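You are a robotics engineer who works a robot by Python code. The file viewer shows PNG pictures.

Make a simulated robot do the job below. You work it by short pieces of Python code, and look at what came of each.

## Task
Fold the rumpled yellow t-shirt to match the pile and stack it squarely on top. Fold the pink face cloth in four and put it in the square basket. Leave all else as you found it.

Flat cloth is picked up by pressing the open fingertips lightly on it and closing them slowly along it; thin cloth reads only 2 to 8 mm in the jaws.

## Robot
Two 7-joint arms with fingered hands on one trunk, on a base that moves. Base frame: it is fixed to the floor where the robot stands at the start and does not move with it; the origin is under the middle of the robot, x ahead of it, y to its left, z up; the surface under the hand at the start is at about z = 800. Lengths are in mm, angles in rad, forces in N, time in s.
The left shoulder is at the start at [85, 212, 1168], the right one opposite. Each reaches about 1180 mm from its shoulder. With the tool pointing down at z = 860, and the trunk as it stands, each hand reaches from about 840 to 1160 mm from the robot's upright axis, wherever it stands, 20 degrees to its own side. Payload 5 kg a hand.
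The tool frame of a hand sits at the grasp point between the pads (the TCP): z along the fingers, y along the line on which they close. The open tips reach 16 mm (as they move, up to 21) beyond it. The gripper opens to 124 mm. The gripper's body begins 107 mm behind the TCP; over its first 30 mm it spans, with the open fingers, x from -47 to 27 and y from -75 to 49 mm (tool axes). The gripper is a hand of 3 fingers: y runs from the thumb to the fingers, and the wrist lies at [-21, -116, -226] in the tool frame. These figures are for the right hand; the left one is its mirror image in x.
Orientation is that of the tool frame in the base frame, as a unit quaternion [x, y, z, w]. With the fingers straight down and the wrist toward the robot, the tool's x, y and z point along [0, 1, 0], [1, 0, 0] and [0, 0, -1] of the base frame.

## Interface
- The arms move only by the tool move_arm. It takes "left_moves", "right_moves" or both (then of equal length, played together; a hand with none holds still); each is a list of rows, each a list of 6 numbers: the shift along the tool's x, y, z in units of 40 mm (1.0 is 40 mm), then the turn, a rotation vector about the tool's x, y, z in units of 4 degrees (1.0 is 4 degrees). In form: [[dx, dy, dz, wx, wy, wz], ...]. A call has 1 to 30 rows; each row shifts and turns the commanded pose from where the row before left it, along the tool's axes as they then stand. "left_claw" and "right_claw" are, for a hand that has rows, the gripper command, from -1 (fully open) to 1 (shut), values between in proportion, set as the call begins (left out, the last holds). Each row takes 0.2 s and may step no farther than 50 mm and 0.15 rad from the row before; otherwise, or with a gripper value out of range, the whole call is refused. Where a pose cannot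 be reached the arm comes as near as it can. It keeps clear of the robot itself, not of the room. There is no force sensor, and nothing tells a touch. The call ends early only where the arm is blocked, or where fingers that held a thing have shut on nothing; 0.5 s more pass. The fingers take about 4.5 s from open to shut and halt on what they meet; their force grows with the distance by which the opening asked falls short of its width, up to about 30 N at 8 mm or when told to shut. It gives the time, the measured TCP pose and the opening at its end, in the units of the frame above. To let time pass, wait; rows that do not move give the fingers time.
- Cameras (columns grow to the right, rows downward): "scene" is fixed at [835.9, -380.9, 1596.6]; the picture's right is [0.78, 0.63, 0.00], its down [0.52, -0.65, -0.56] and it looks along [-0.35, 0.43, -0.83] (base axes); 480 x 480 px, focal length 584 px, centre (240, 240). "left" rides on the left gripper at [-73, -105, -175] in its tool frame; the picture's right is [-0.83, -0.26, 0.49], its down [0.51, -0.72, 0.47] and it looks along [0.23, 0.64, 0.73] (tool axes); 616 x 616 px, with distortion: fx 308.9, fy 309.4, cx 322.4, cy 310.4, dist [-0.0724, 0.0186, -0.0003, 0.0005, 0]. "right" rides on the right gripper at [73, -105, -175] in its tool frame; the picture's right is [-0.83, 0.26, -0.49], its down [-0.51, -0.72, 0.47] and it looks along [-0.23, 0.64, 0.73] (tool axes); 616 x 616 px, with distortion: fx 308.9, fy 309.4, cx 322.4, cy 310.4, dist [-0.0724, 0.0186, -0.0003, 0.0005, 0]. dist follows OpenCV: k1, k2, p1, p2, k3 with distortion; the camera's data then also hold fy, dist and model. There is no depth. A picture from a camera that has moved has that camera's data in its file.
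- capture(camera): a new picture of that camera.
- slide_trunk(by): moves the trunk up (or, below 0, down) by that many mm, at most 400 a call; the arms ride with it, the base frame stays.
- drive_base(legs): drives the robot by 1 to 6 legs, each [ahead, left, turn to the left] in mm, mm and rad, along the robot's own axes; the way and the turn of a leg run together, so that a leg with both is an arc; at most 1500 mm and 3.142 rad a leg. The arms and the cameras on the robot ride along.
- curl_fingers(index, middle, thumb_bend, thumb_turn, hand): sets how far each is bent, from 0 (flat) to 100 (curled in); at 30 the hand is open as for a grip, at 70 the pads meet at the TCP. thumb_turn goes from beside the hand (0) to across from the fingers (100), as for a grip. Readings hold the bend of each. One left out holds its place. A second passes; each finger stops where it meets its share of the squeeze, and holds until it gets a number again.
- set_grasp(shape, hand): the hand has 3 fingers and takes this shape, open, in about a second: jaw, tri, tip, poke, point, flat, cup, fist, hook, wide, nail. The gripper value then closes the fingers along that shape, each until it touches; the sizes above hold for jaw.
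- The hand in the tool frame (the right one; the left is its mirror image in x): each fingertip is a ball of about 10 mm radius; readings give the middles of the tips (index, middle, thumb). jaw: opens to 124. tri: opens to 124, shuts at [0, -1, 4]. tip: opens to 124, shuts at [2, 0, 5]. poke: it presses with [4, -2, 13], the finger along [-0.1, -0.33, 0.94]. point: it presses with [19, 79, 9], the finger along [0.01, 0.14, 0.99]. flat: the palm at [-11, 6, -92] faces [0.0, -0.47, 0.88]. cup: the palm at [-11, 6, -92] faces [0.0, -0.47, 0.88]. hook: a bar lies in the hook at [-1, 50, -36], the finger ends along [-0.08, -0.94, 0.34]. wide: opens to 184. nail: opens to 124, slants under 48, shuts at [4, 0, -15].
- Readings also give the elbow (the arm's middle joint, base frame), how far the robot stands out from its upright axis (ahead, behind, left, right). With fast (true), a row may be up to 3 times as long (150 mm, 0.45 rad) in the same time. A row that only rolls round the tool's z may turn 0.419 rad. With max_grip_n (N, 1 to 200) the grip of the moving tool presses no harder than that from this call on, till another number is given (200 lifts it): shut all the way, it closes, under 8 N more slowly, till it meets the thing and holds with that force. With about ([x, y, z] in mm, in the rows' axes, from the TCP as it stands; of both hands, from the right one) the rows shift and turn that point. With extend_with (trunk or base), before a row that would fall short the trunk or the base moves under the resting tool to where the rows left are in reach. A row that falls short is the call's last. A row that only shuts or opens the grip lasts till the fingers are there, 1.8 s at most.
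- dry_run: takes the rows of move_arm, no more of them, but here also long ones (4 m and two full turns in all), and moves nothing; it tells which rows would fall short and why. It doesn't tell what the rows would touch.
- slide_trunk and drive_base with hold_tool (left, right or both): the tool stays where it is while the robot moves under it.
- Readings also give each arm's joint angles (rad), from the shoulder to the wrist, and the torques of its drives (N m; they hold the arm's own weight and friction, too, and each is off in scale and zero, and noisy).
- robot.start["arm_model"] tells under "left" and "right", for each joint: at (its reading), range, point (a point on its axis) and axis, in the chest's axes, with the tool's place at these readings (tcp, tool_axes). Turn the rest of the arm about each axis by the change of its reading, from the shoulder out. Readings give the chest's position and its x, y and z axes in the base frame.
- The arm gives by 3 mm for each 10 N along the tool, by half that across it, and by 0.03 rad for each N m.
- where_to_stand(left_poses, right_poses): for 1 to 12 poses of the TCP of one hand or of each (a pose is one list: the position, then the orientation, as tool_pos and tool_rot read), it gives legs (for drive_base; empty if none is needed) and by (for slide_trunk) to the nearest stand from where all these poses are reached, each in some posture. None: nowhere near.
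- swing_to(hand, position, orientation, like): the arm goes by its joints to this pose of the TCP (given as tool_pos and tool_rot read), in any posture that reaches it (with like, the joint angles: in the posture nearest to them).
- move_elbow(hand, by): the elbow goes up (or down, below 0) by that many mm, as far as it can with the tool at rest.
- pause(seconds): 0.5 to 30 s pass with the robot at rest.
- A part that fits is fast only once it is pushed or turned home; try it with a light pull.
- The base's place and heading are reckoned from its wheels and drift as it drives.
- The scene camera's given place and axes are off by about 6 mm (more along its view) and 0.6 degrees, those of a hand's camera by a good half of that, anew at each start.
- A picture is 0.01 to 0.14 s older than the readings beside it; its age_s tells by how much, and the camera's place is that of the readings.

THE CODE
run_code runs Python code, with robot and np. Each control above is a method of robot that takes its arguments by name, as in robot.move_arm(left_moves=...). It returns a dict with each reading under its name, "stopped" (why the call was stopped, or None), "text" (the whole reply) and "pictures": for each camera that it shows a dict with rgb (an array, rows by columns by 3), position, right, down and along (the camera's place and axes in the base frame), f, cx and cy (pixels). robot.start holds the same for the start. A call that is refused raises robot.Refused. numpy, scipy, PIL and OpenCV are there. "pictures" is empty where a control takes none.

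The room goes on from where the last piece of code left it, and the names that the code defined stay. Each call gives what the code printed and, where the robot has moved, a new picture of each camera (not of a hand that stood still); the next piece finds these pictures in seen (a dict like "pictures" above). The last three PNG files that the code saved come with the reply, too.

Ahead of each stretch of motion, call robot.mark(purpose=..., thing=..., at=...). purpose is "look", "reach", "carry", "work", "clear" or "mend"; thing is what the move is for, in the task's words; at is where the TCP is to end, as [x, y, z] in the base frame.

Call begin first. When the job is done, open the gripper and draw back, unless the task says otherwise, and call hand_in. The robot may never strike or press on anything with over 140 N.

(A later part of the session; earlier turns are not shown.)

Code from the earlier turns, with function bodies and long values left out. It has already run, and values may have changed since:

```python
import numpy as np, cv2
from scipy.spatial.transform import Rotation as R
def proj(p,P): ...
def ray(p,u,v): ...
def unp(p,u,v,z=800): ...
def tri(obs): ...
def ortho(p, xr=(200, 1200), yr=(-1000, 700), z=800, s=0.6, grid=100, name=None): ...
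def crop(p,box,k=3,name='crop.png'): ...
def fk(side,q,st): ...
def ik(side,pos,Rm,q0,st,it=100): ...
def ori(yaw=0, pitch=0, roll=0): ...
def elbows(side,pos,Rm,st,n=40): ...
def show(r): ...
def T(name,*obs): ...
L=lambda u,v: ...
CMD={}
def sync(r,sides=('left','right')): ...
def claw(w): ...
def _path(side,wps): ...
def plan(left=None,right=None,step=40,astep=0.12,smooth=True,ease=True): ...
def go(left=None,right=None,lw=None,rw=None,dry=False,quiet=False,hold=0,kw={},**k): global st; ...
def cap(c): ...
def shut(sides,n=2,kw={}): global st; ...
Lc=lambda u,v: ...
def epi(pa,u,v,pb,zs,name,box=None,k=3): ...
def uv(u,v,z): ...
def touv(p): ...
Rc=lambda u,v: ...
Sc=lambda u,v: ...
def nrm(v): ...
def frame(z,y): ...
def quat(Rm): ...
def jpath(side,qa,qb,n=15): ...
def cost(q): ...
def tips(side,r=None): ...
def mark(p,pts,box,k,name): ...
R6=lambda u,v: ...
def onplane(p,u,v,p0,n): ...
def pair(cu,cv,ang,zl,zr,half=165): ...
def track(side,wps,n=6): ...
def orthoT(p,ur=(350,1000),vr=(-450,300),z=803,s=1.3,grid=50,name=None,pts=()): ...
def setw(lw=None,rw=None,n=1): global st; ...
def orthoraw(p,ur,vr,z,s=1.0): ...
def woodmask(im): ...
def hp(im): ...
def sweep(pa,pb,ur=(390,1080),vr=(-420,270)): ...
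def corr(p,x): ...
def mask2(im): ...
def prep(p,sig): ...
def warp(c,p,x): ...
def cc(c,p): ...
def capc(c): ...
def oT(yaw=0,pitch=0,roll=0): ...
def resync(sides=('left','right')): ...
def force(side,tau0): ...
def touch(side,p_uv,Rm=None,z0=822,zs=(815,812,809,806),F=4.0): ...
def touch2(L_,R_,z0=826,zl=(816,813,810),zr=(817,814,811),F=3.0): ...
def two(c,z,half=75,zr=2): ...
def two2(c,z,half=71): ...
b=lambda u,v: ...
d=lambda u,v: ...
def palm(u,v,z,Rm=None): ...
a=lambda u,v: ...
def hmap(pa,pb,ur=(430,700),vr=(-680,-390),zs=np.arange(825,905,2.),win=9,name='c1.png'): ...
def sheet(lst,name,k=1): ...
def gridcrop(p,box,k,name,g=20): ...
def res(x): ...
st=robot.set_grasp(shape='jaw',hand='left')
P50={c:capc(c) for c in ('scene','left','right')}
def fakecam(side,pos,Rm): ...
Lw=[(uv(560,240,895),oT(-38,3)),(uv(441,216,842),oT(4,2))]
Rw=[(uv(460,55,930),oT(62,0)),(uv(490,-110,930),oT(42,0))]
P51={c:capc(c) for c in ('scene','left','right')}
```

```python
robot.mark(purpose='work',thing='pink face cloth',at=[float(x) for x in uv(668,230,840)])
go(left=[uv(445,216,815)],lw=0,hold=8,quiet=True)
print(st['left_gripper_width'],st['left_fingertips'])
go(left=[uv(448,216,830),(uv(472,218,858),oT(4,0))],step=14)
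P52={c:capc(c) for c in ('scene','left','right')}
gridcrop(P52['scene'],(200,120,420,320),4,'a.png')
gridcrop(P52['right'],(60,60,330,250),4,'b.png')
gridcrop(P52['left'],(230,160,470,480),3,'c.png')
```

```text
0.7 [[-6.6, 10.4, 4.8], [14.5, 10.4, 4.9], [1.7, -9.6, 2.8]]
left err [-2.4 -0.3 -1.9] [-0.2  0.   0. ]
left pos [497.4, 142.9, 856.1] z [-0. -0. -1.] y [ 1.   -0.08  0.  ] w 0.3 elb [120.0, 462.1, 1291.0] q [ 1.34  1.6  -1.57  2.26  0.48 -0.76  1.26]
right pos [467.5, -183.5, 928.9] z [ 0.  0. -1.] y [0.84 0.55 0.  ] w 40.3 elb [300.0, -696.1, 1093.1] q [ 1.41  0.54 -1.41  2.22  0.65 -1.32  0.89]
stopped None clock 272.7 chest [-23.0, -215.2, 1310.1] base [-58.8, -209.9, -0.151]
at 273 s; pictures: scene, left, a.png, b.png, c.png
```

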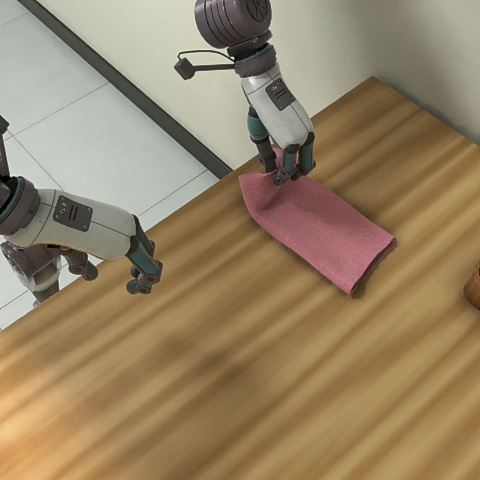

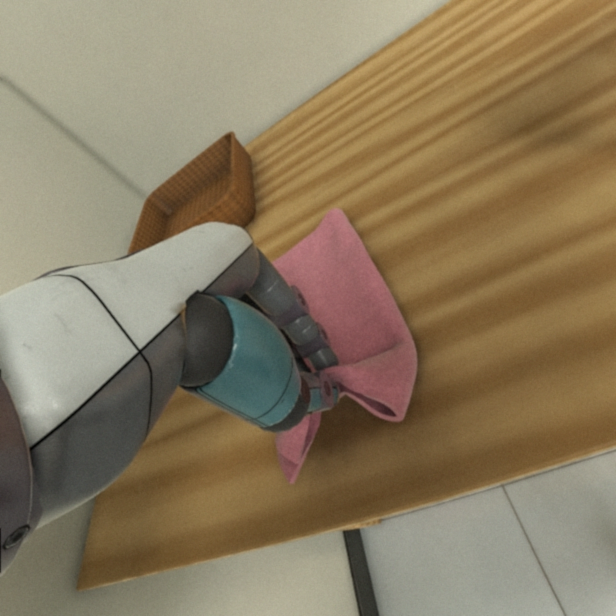

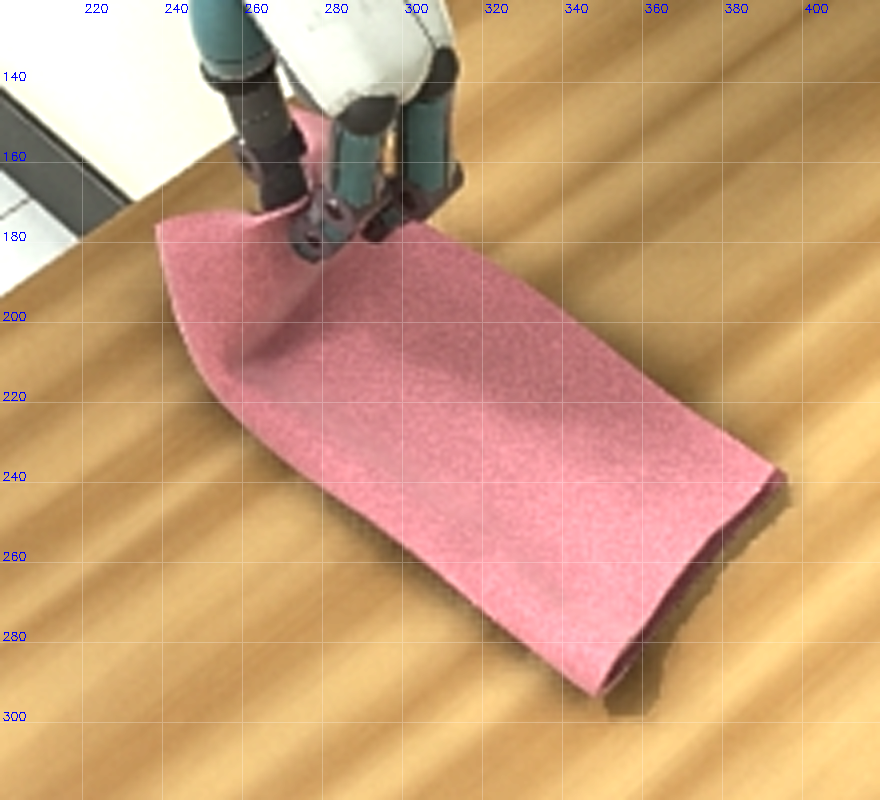

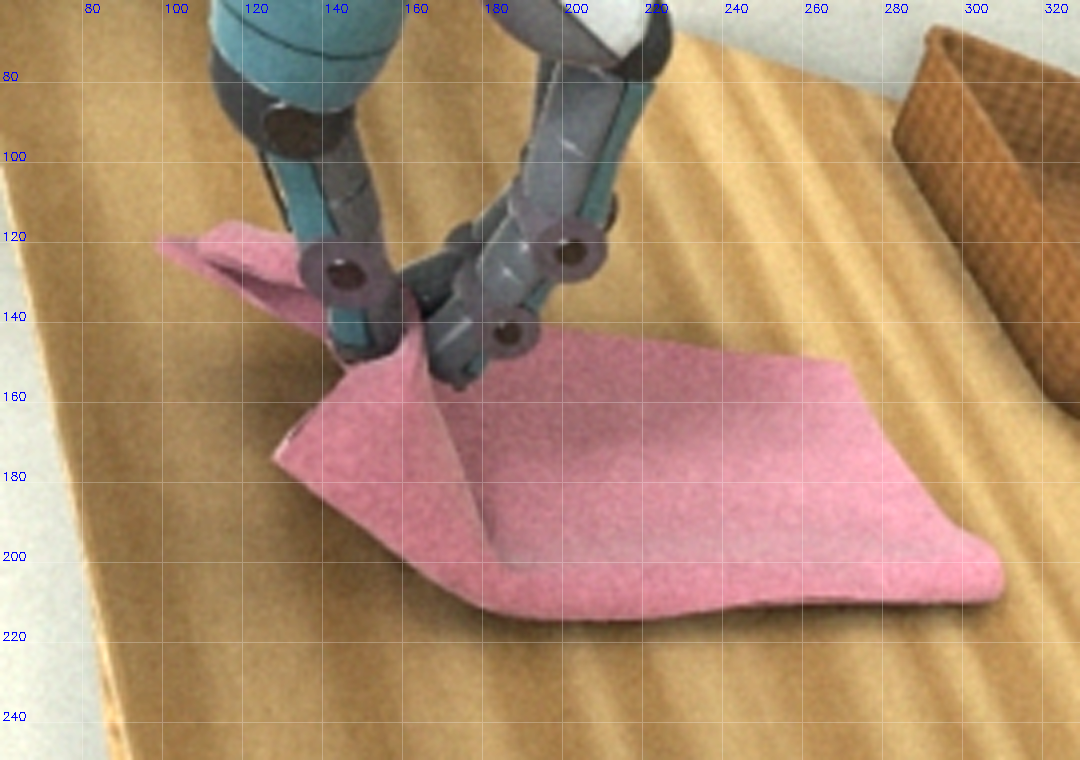

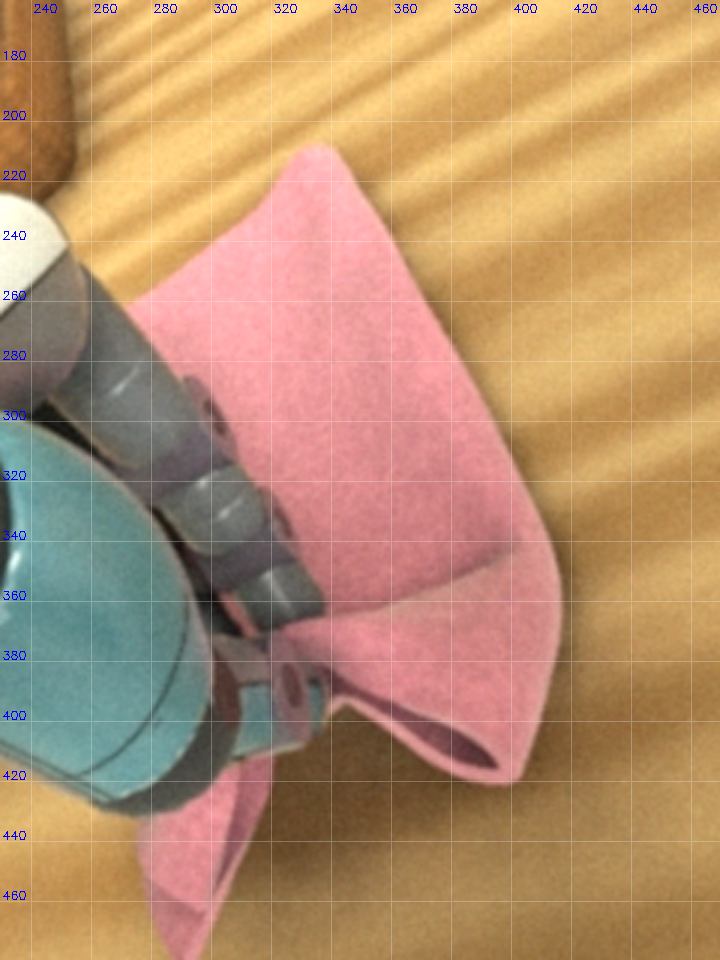

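```python
for c,px in (('scene',(396,238)),('scene',(349,293)),('scene',(372,264))): print(touv(unp(P52[c],*px,801)).round())
Lw=[(uv(505,220,886),oT(4,-3)),(uv(548,222,912),oT(4,-12)),(uv(595,225,895),oT(4,-24)),(uv(628,227,866),oT(4,-32))]
track('left',Lw+[(uv(654,229,840),oT(4,-38))])
go(left=Lw,step=20)
P53={c:capc(c) for c in ('scene','left','right')}
gridcrop(P53['scene'],(240,150,440,330),5,'a.png')
gridcrop(P53['right'],(130,60,380,250),4,'b.png')
orthoT(P53['left'],ur=(450,780),vr=(80,390),z=803,s=2.5,name='c.png')
```

```text
[666. 294. 801.]
[682. 161. 801.]
[672. 227. 801.]
left 0 [ 1.4   1.56 -1.5   2.21  0.72 -0.84  1.08] elbow [  67.  473. 1284.] wrist [ 400.  234. 1117.]
left 1 [ 1.49  1.45 -1.43  2.07  1.05 -1.02  0.84] elbow [ 117.  466. 1268.] wrist [ 480.  239. 1157.]
left 2 [ 1.54  1.27 -1.42  1.81  1.26 -1.19  0.66] elbow [ 193.  442. 1241.] wrist [ 580.  245. 1148.]
left 3 [ 1.55  1.14 -1.44  1.6   1.35 -1.28  0.55] elbow [ 249.  414. 1219.] wrist [ 648.  250. 1119.]
left 4 [ 1.55  1.02 -1.45  1.4   1.41 -1.34  0.46] elbow [ 292.  384. 1201.] wrist [ 700.  254. 1089.]
left err [-2.3  0.1 -2.7] [-0.4  0.2  0.3]
left pos [653.0, 128.4, 863.3] z [-0.53  0.04 -0.85] y [ 0.84 -0.07 -0.53] w 0.0 elb [309.1, 372.0, 1224.9] q [ 1.58  1.14 -1.48  1.6   1.37 -1.26  0.56]
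right pos [467.9, -183.4, 928.6] z [ 0.  0. -1.] y [0.84 0.55 0.  ] w 40.3 elb [300.0, -696.1, 1093.1] q [ 1.41  0.54 -1.41  2.22  0.65 -1.32  0.89]
stopped None clock 275.4 chest [-22.5, -215.2, 1310.2] base [-58.8, -209.9, -0.151]
at 275 s; pictures: scene, left, a.png, b.png, c.png
```

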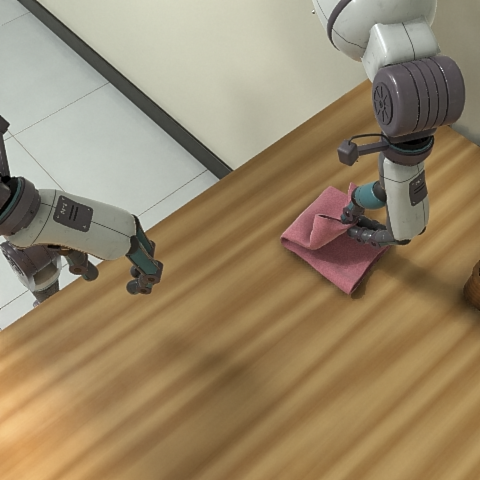

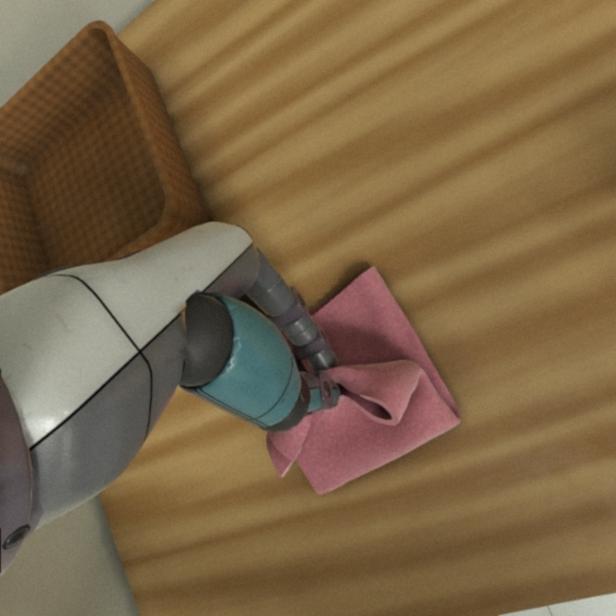

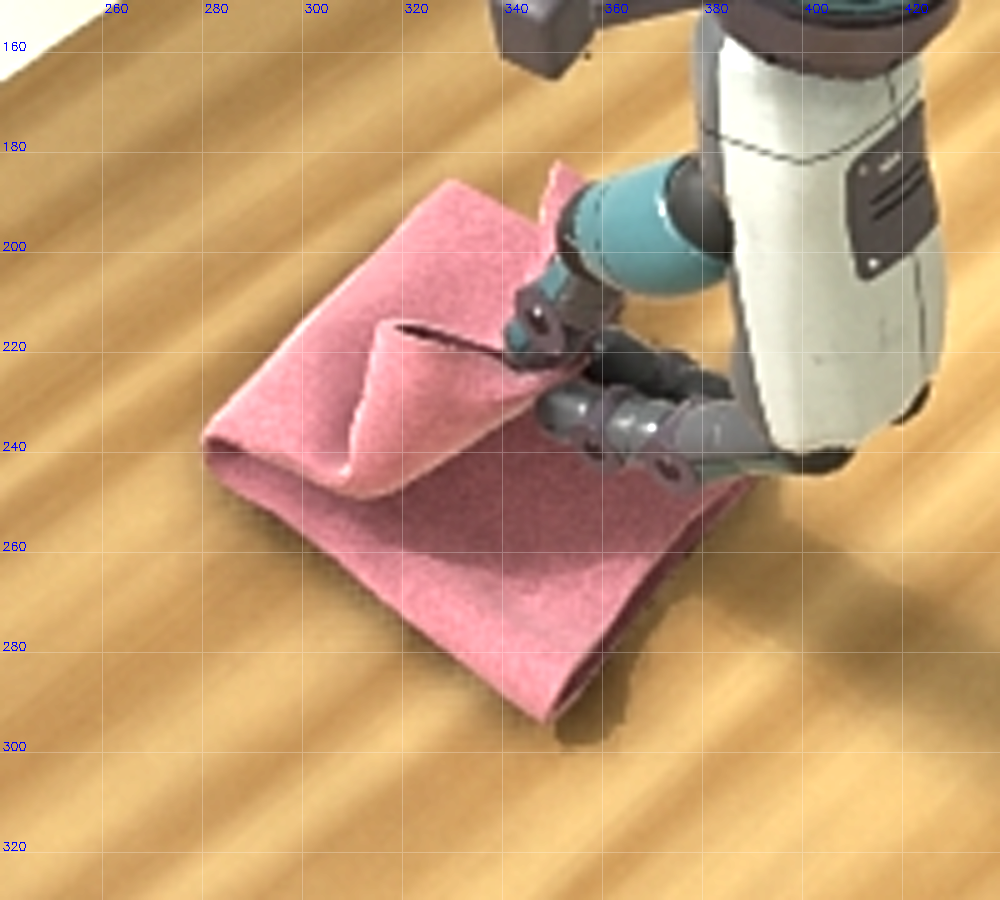

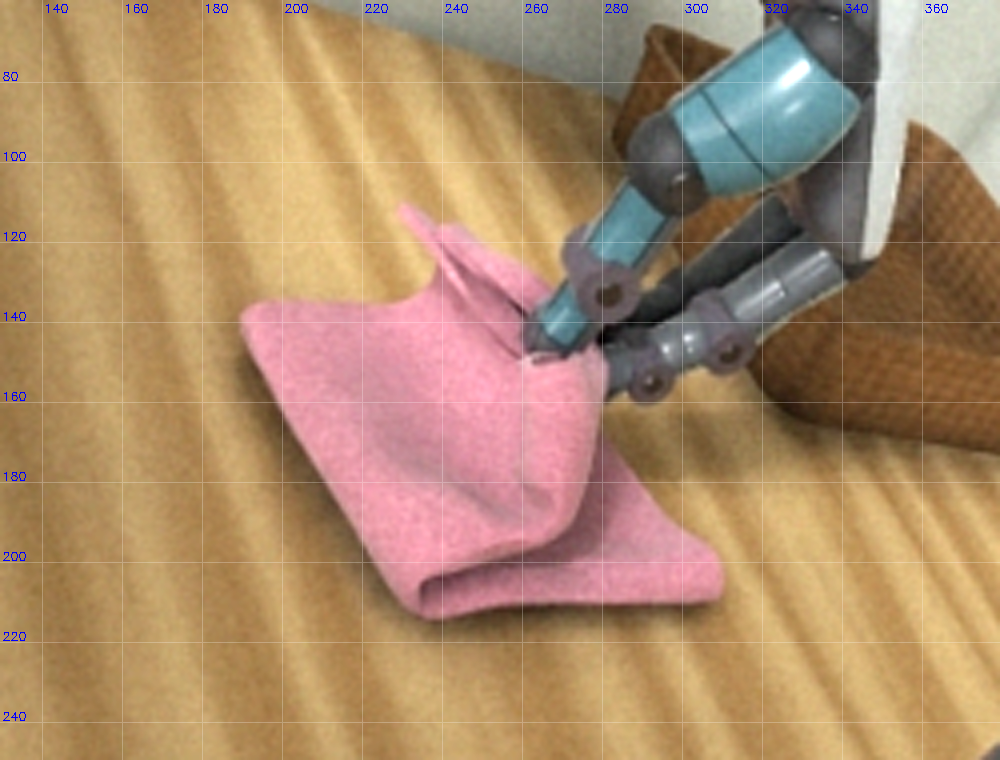

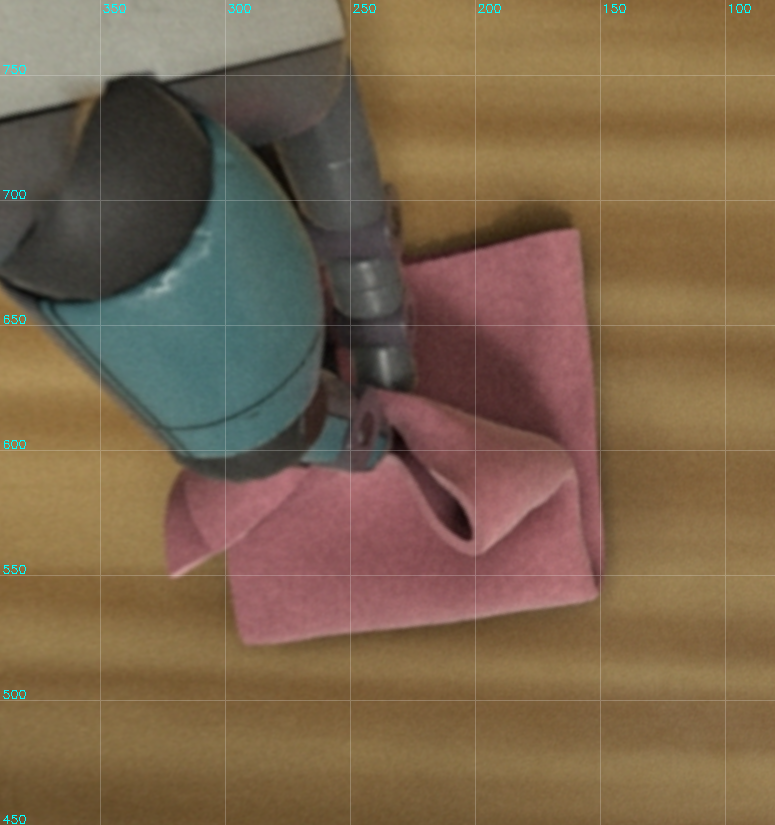

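```python
go(left=[(uv(646,228,853),oT(4,-40)),(uv(655,228,843),oT(4,-46))],step=10,astep=0.09)
P54={c:capc(c) for c in ('scene','left','right')}
gridcrop(P54['scene'],(240,150,440,330),5,'a.png')
gridcrop(P54['right'],(150,70,400,250),4,'b.png')
orthoT(P54['left'],ur=(450,780),vr=(80,390),z=803,s=2.5,name='c.png')
print([touv(t).round() for t in tips('left')],touv(P54['left']['position']).round())
```

```text
left err [-2.3  0.4 -2.3] [-0.1 -0.2  0.4]
left pos [679.9, 125.5, 840.7] z [-0.72  0.05 -0.7 ] y [ 0.69 -0.06 -0.72] w 0.0 elb [372.0, 311.2, 1203.9] q [ 1.6   0.95 -1.52  1.28  1.51 -1.44  0.4 ]
right pos [467.4, -183.4, 928.9] z [ 0.  0. -1.] y [0.84 0.55 0.  ] w 40.3 elb [300.0, -696.1, 1093.1] q [ 1.41  0.54 -1.41  2.22  0.65 -1.32  0.89]
stopped None clock 277.0 chest [-23.2, -215.1, 1310.2] base [-58.8, -209.9, -0.151]
[array([656., 221., 831.]), array([653., 244., 834.]), array([643., 228., 846.])] [ 710.  156. 1042.]
at 277 s; pictures: scene, left, a.png, b.png, c.png
```

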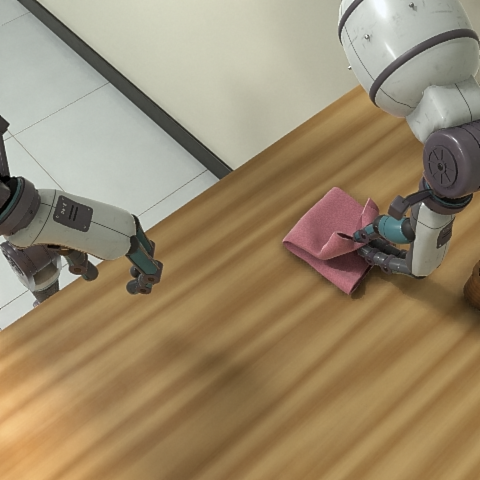

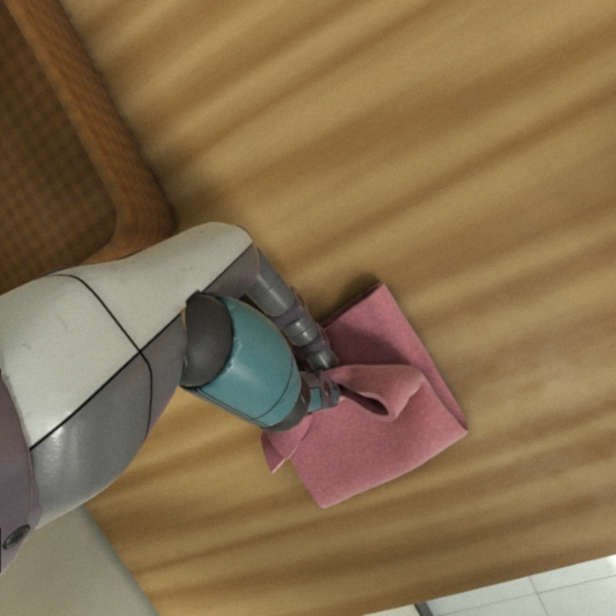

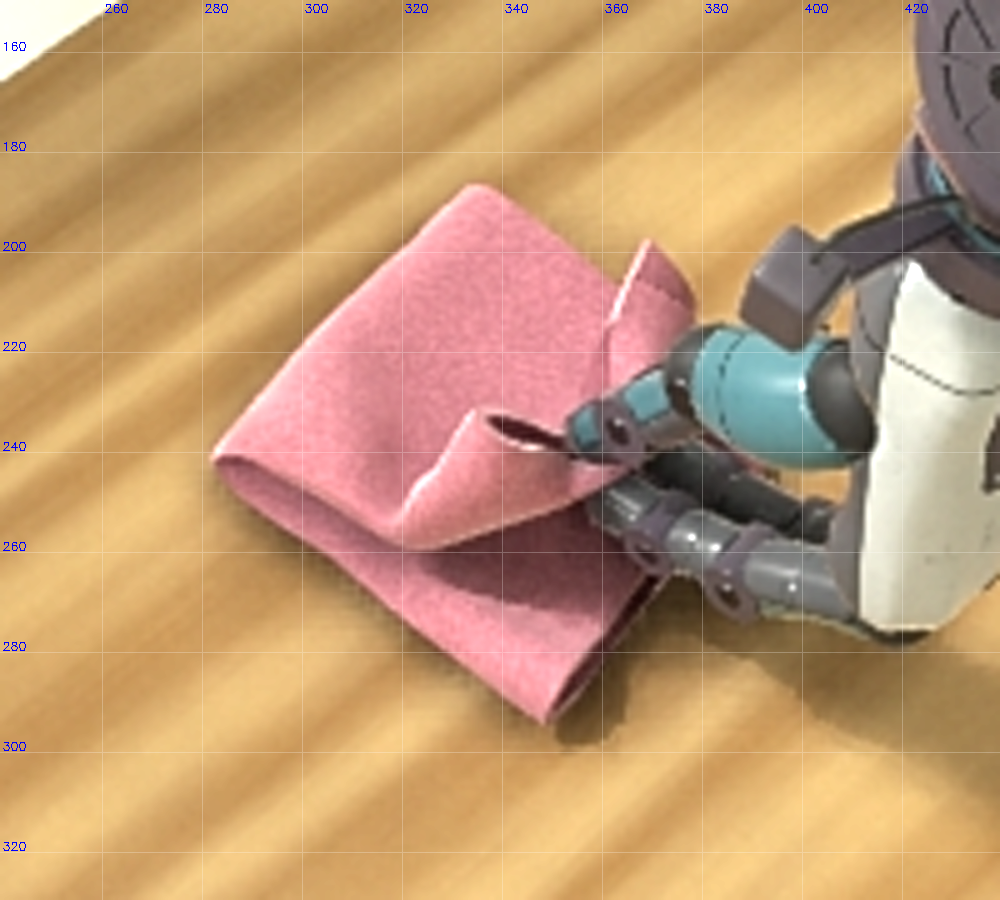

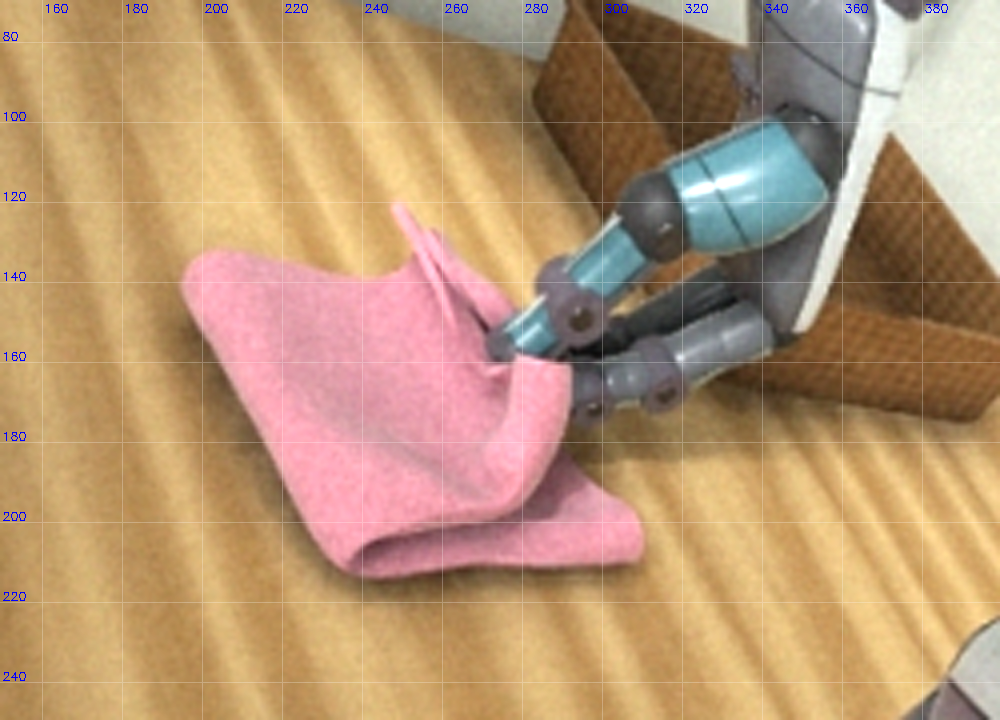

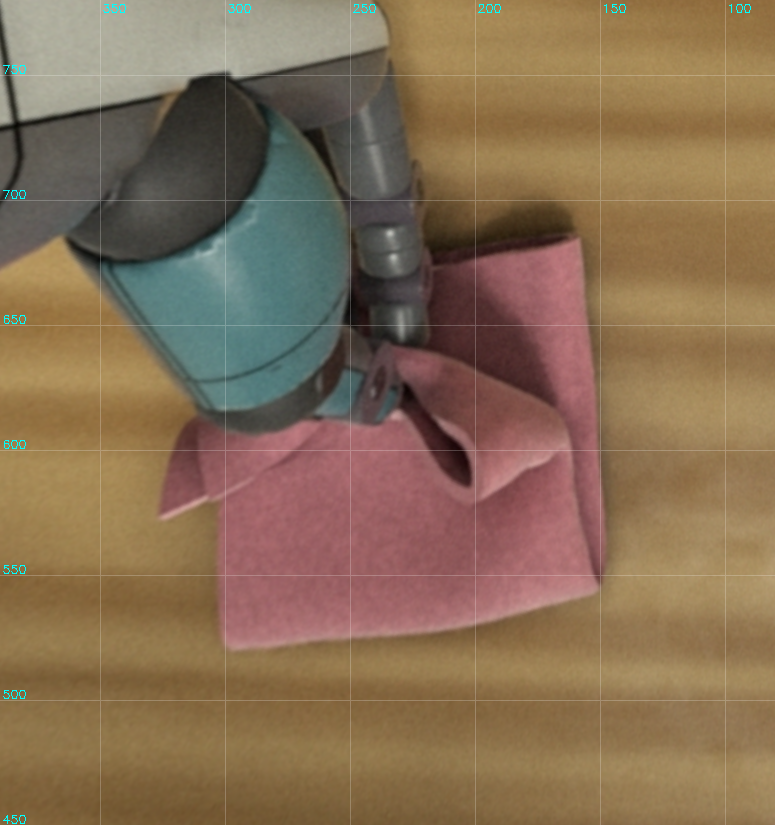

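```python
robot.mark(purpose='clear',thing='pink face cloth',at=[float(x) for x in uv(660,228,915)])
setw(lw=26)
Pq=capc('right');gridcrop(Pq,(150,70,400,250),4,'c.png')
go(left=[(uv(672,229,853),oT(4,-44)),(uv(684,229,878),oT(4,-34)),(uv(660,228,920),oT(4,-18))],lw=40,step=14)
P55={c:capc(c) for c in ('scene','left','right')}
gridcrop(P55['right'],(150,70,400,250),4,'b.png')
orthoT(P55['left'],ur=(450,780),vr=(80,390),z=808,s=2.5,name='a.png')
```

```text
left err [-1.7  0.9 -2.5] [-0.  -0.1  0.4]
left pos [685.4, 125.2, 917.5] z [-0.31  0.02 -0.95] y [ 0.95 -0.07 -0.31] w 38.9 elb [284.1, 392.9, 1245.8] q [ 1.62  1.22 -1.46  1.73  1.23 -1.13  0.66]
right pos [467.4, -183.6, 928.6] z [-0.  0. -1.] y [ 0.84  0.55 -0.  ] w 40.3 elb [300.0, -696.9, 1093.0] q [ 1.41  0.54 -1.41  2.22  0.65 -1.32  0.89]
stopped None clock 280.2 chest [-23.1, -215.1, 1310.3] base [-58.9, -209.9, -0.151]
at 280 s; pictures: scene, left, c.png, b.png, a.png
```

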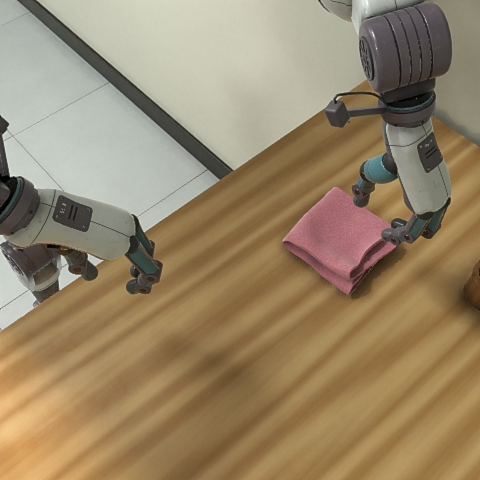

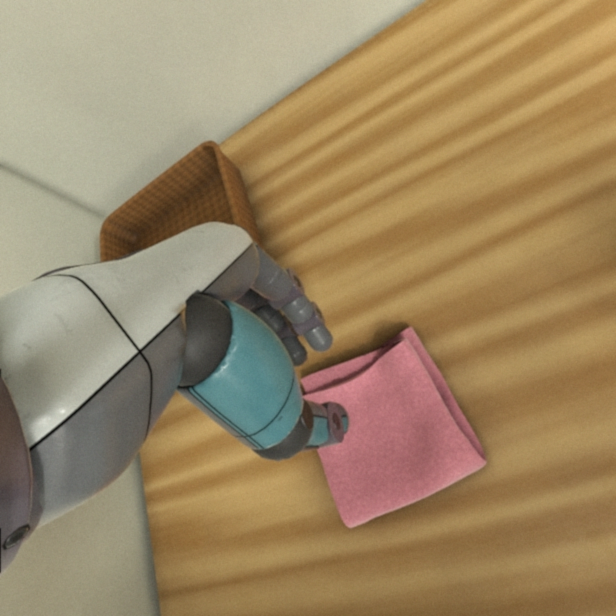

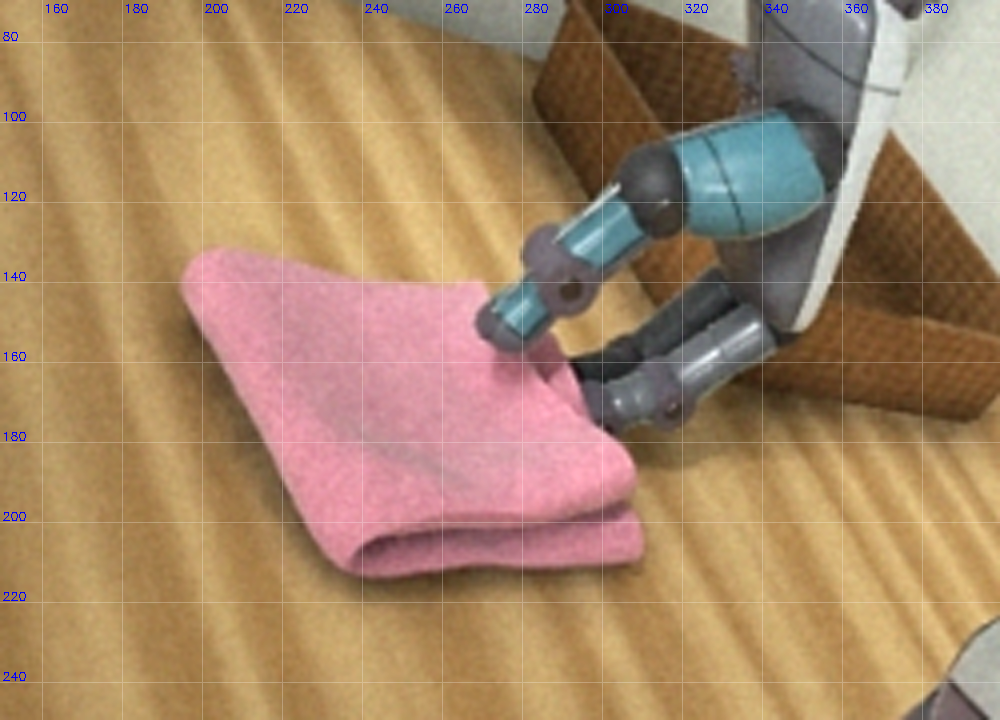

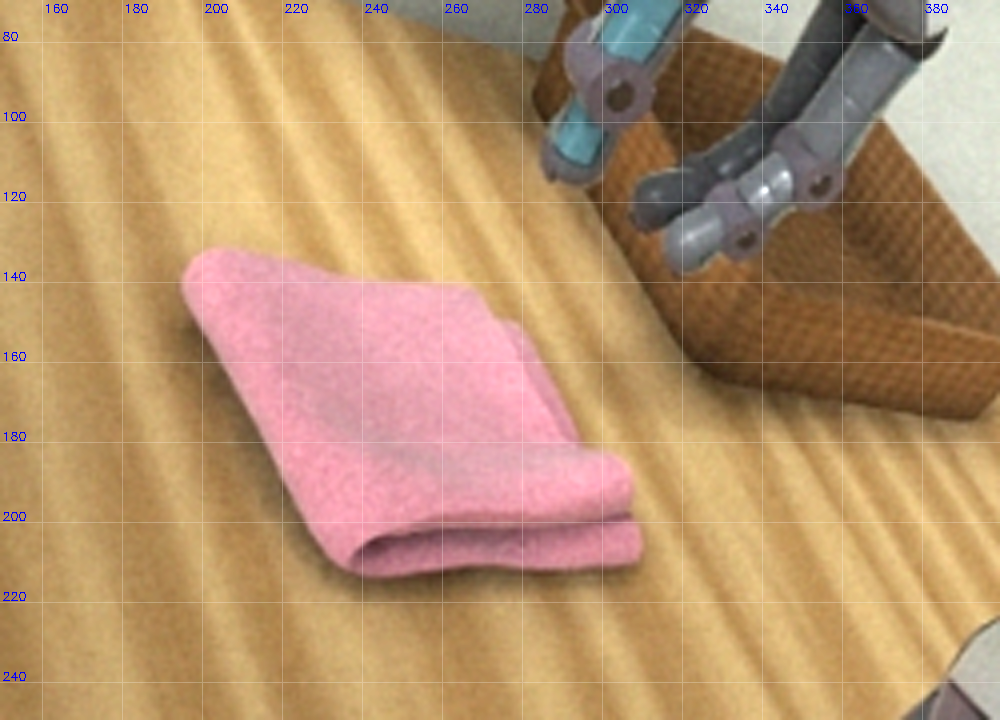

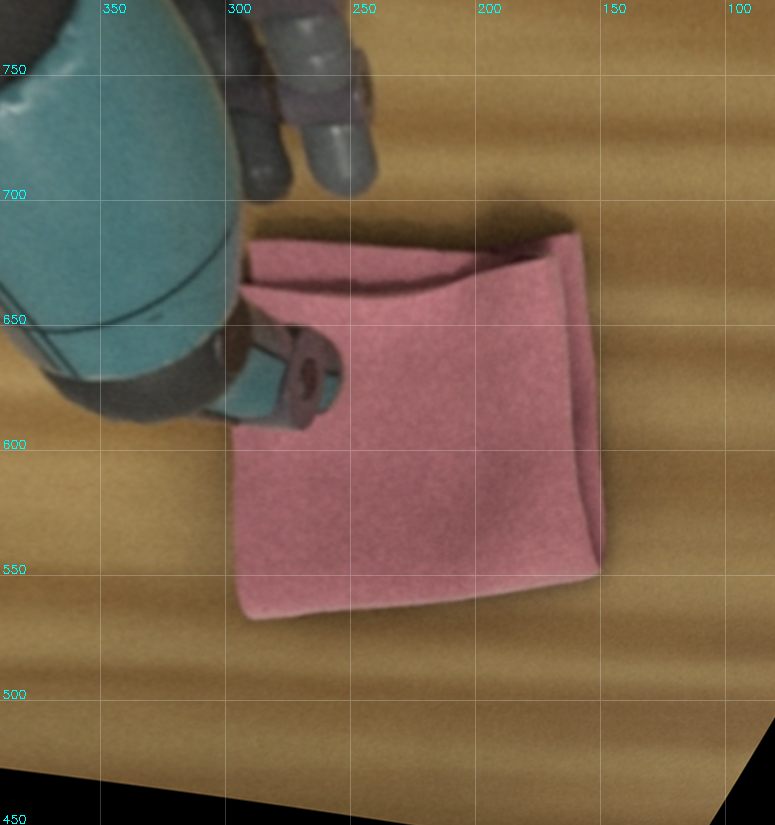

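```python
orthoT(P53['left'],ur=(740,1090),vr=(230,580),z=861,s=2.4,name='a.png')
orthoT(P55['right'],ur=(740,1090),vr=(230,580),z=861,s=2.4,name='b.png')
orthoT(P50['left'],ur=(740,1090),vr=(230,580),z=861,s=2.4,name='c.png')
for n,p in (('53',P53['left']),('55r',P55['right']),('50',P50['left'])): print(n,touv(p['position']).round())
print({k:v for k,v in st.items() if 'stand' in k or 'out' in k})
```

```text
53 [ 635.  152. 1072.]
55r [ 353. -128. 1104.]
50 [ 563.  379. 1063.]
{"left joints allow a turn about the tool's z of": [3.142, -2.793], 'stands out': [760.0, 260.0, 730.0, 500.0]}
at 280 s; pictures: a.png, b.png, c.png
```

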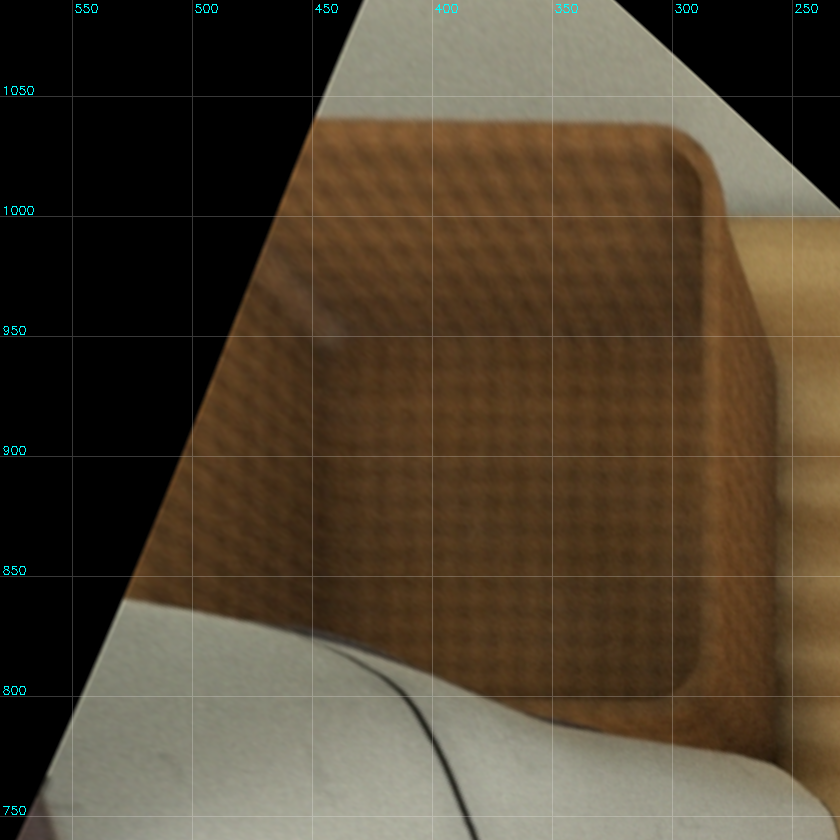

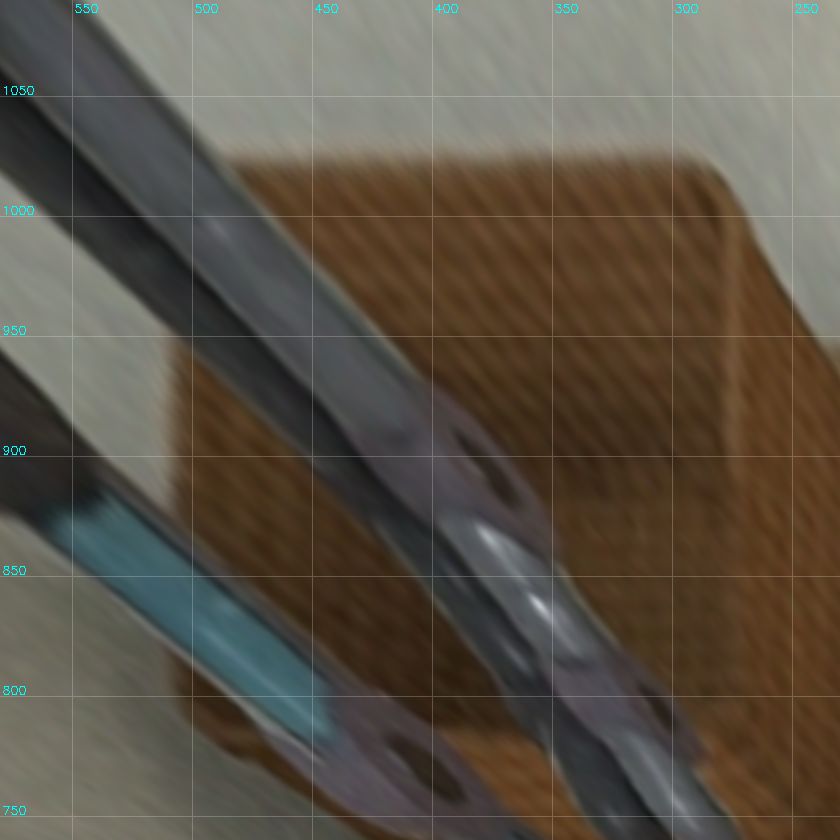

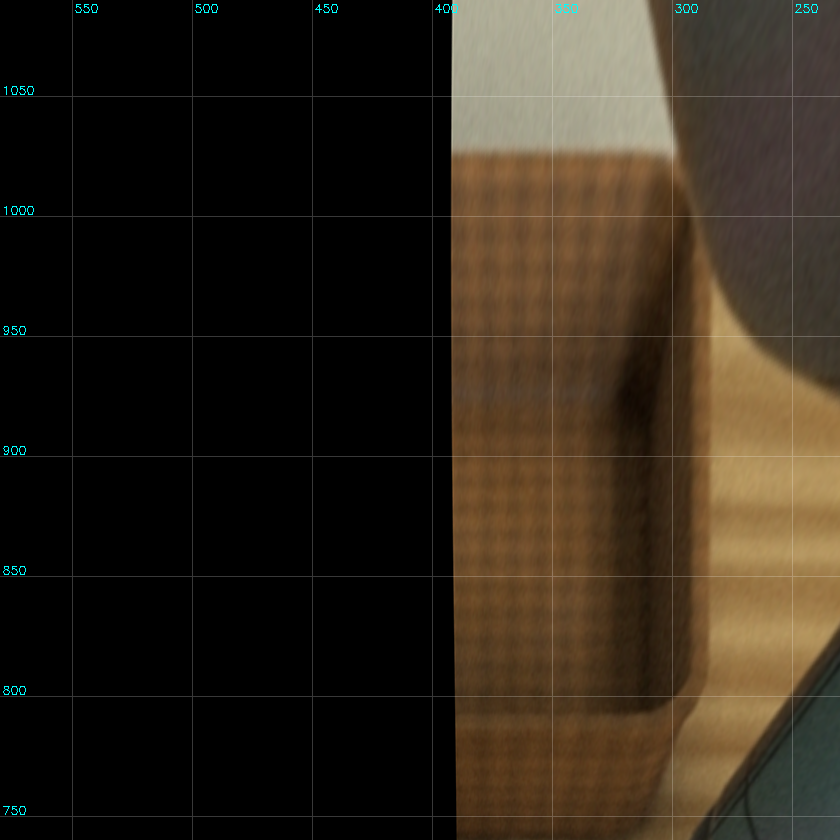

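```python
robot.mark(purpose='reach',thing='pink face cloth',at=[float(x) for x in uv(556,222,816)])
go(left=[(uv(580,223,885),oT(6,-3)),(uv(556,222,850),oT(6,3)),(uv(556,222,836),oT(6,3))],step=28)
P56={c:capc(c) for c in ('scene','left','right')}
print([touv(t).round() for t in tips('left')])
gridcrop(P56['right'],(130,40,380,250),4,'b.png')
orthoT(P56['left'],ur=(450,780),vr=(80,390),z=810,s=2.5,name='a.png',pts=[touv(t) for t in tips('left')])
```

```text
left err [-3.  -0.1 -2.9] [-0.2  0.2  0.3]
left pos [580.4, 134.2, 833.1] z [ 0.05 -0.01 -1.  ] y [ 1.   -0.04  0.05] w 38.9 elb [177.0, 444.1, 1252.0] q [ 1.33  1.45 -1.53  2.09  0.46 -0.77  1.29]
right pos [467.6, -183.5, 928.7] z [-0.  0. -1.] y [ 0.84  0.55 -0.  ] w 40.3 elb [300.0, -696.9, 1093.0] q [ 1.41  0.54 -1.41  2.22  0.65 -1.32  0.89]
stopped None clock 281.9 chest [-22.8, -215.1, 1310.3] base [-58.8, -209.9, -0.151]
[array([584., 215., 830.]), array([582., 240., 830.]), array([523., 218., 827.])]
at 282 s; pictures: scene, left, b.png, a.png
```

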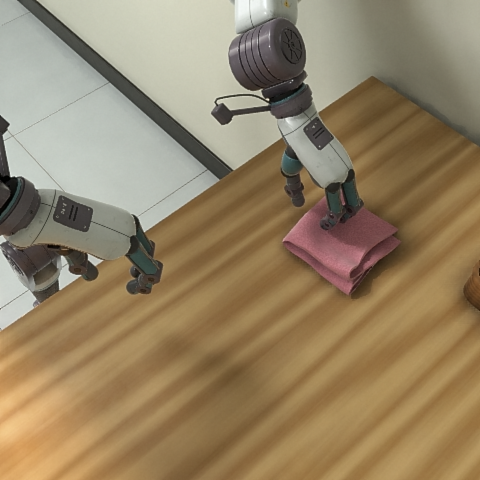

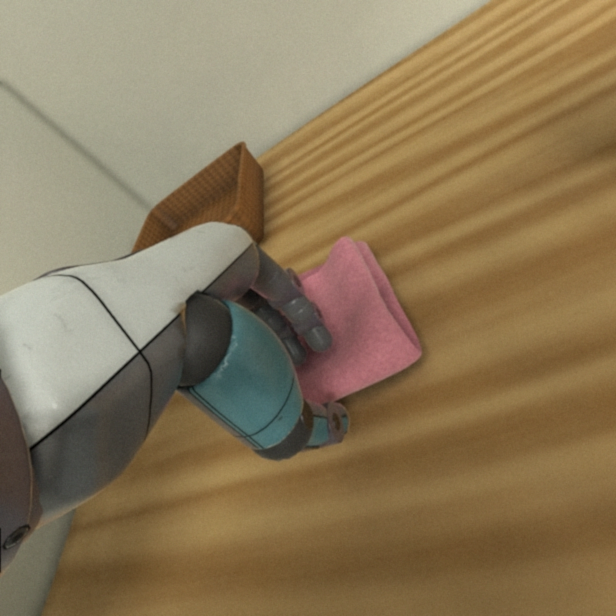

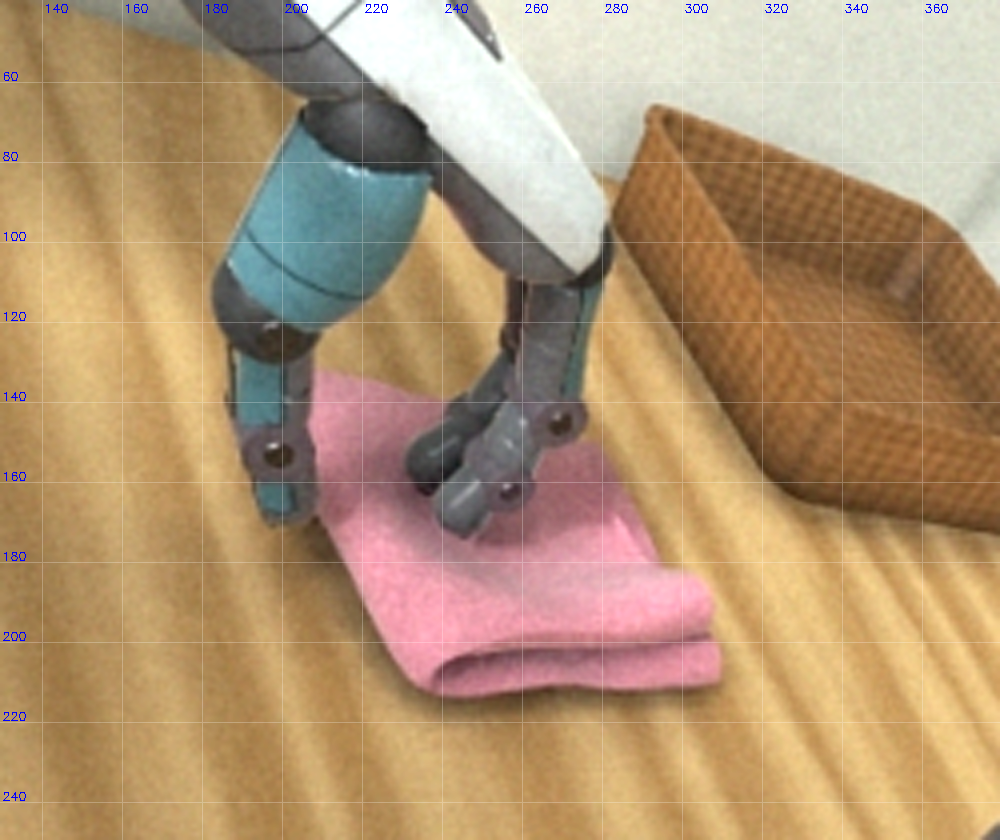

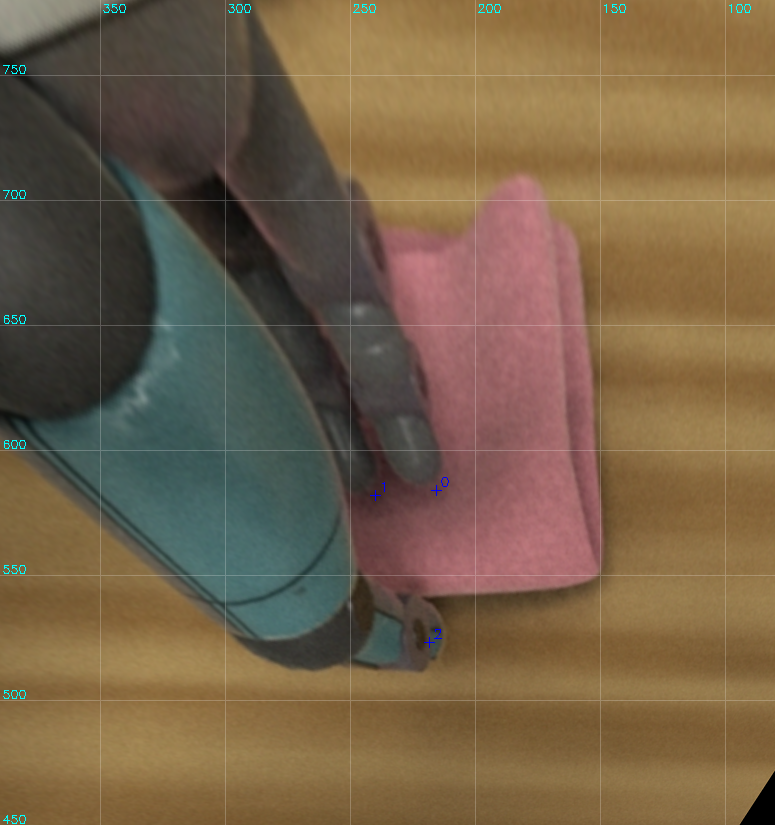

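```python
touch2((557,222),None,zl=(821,818,816,814))
print([touv(t).round() for t in tips('left')],touv(CMD['left'][0]))
Pq=capc('right');gridcrop(Pq,(130,40,380,250),4,'b.png')
```

```text
left 821 [554.4 221.4 821.2] 3.1 [0.  1.  7.7]
[array([585., 215., 818.]), array([582., 240., 818.]), array([524., 218., 816.])] [557. 222. 821.]
at 283 s; pictures: scene, left, b.png
```

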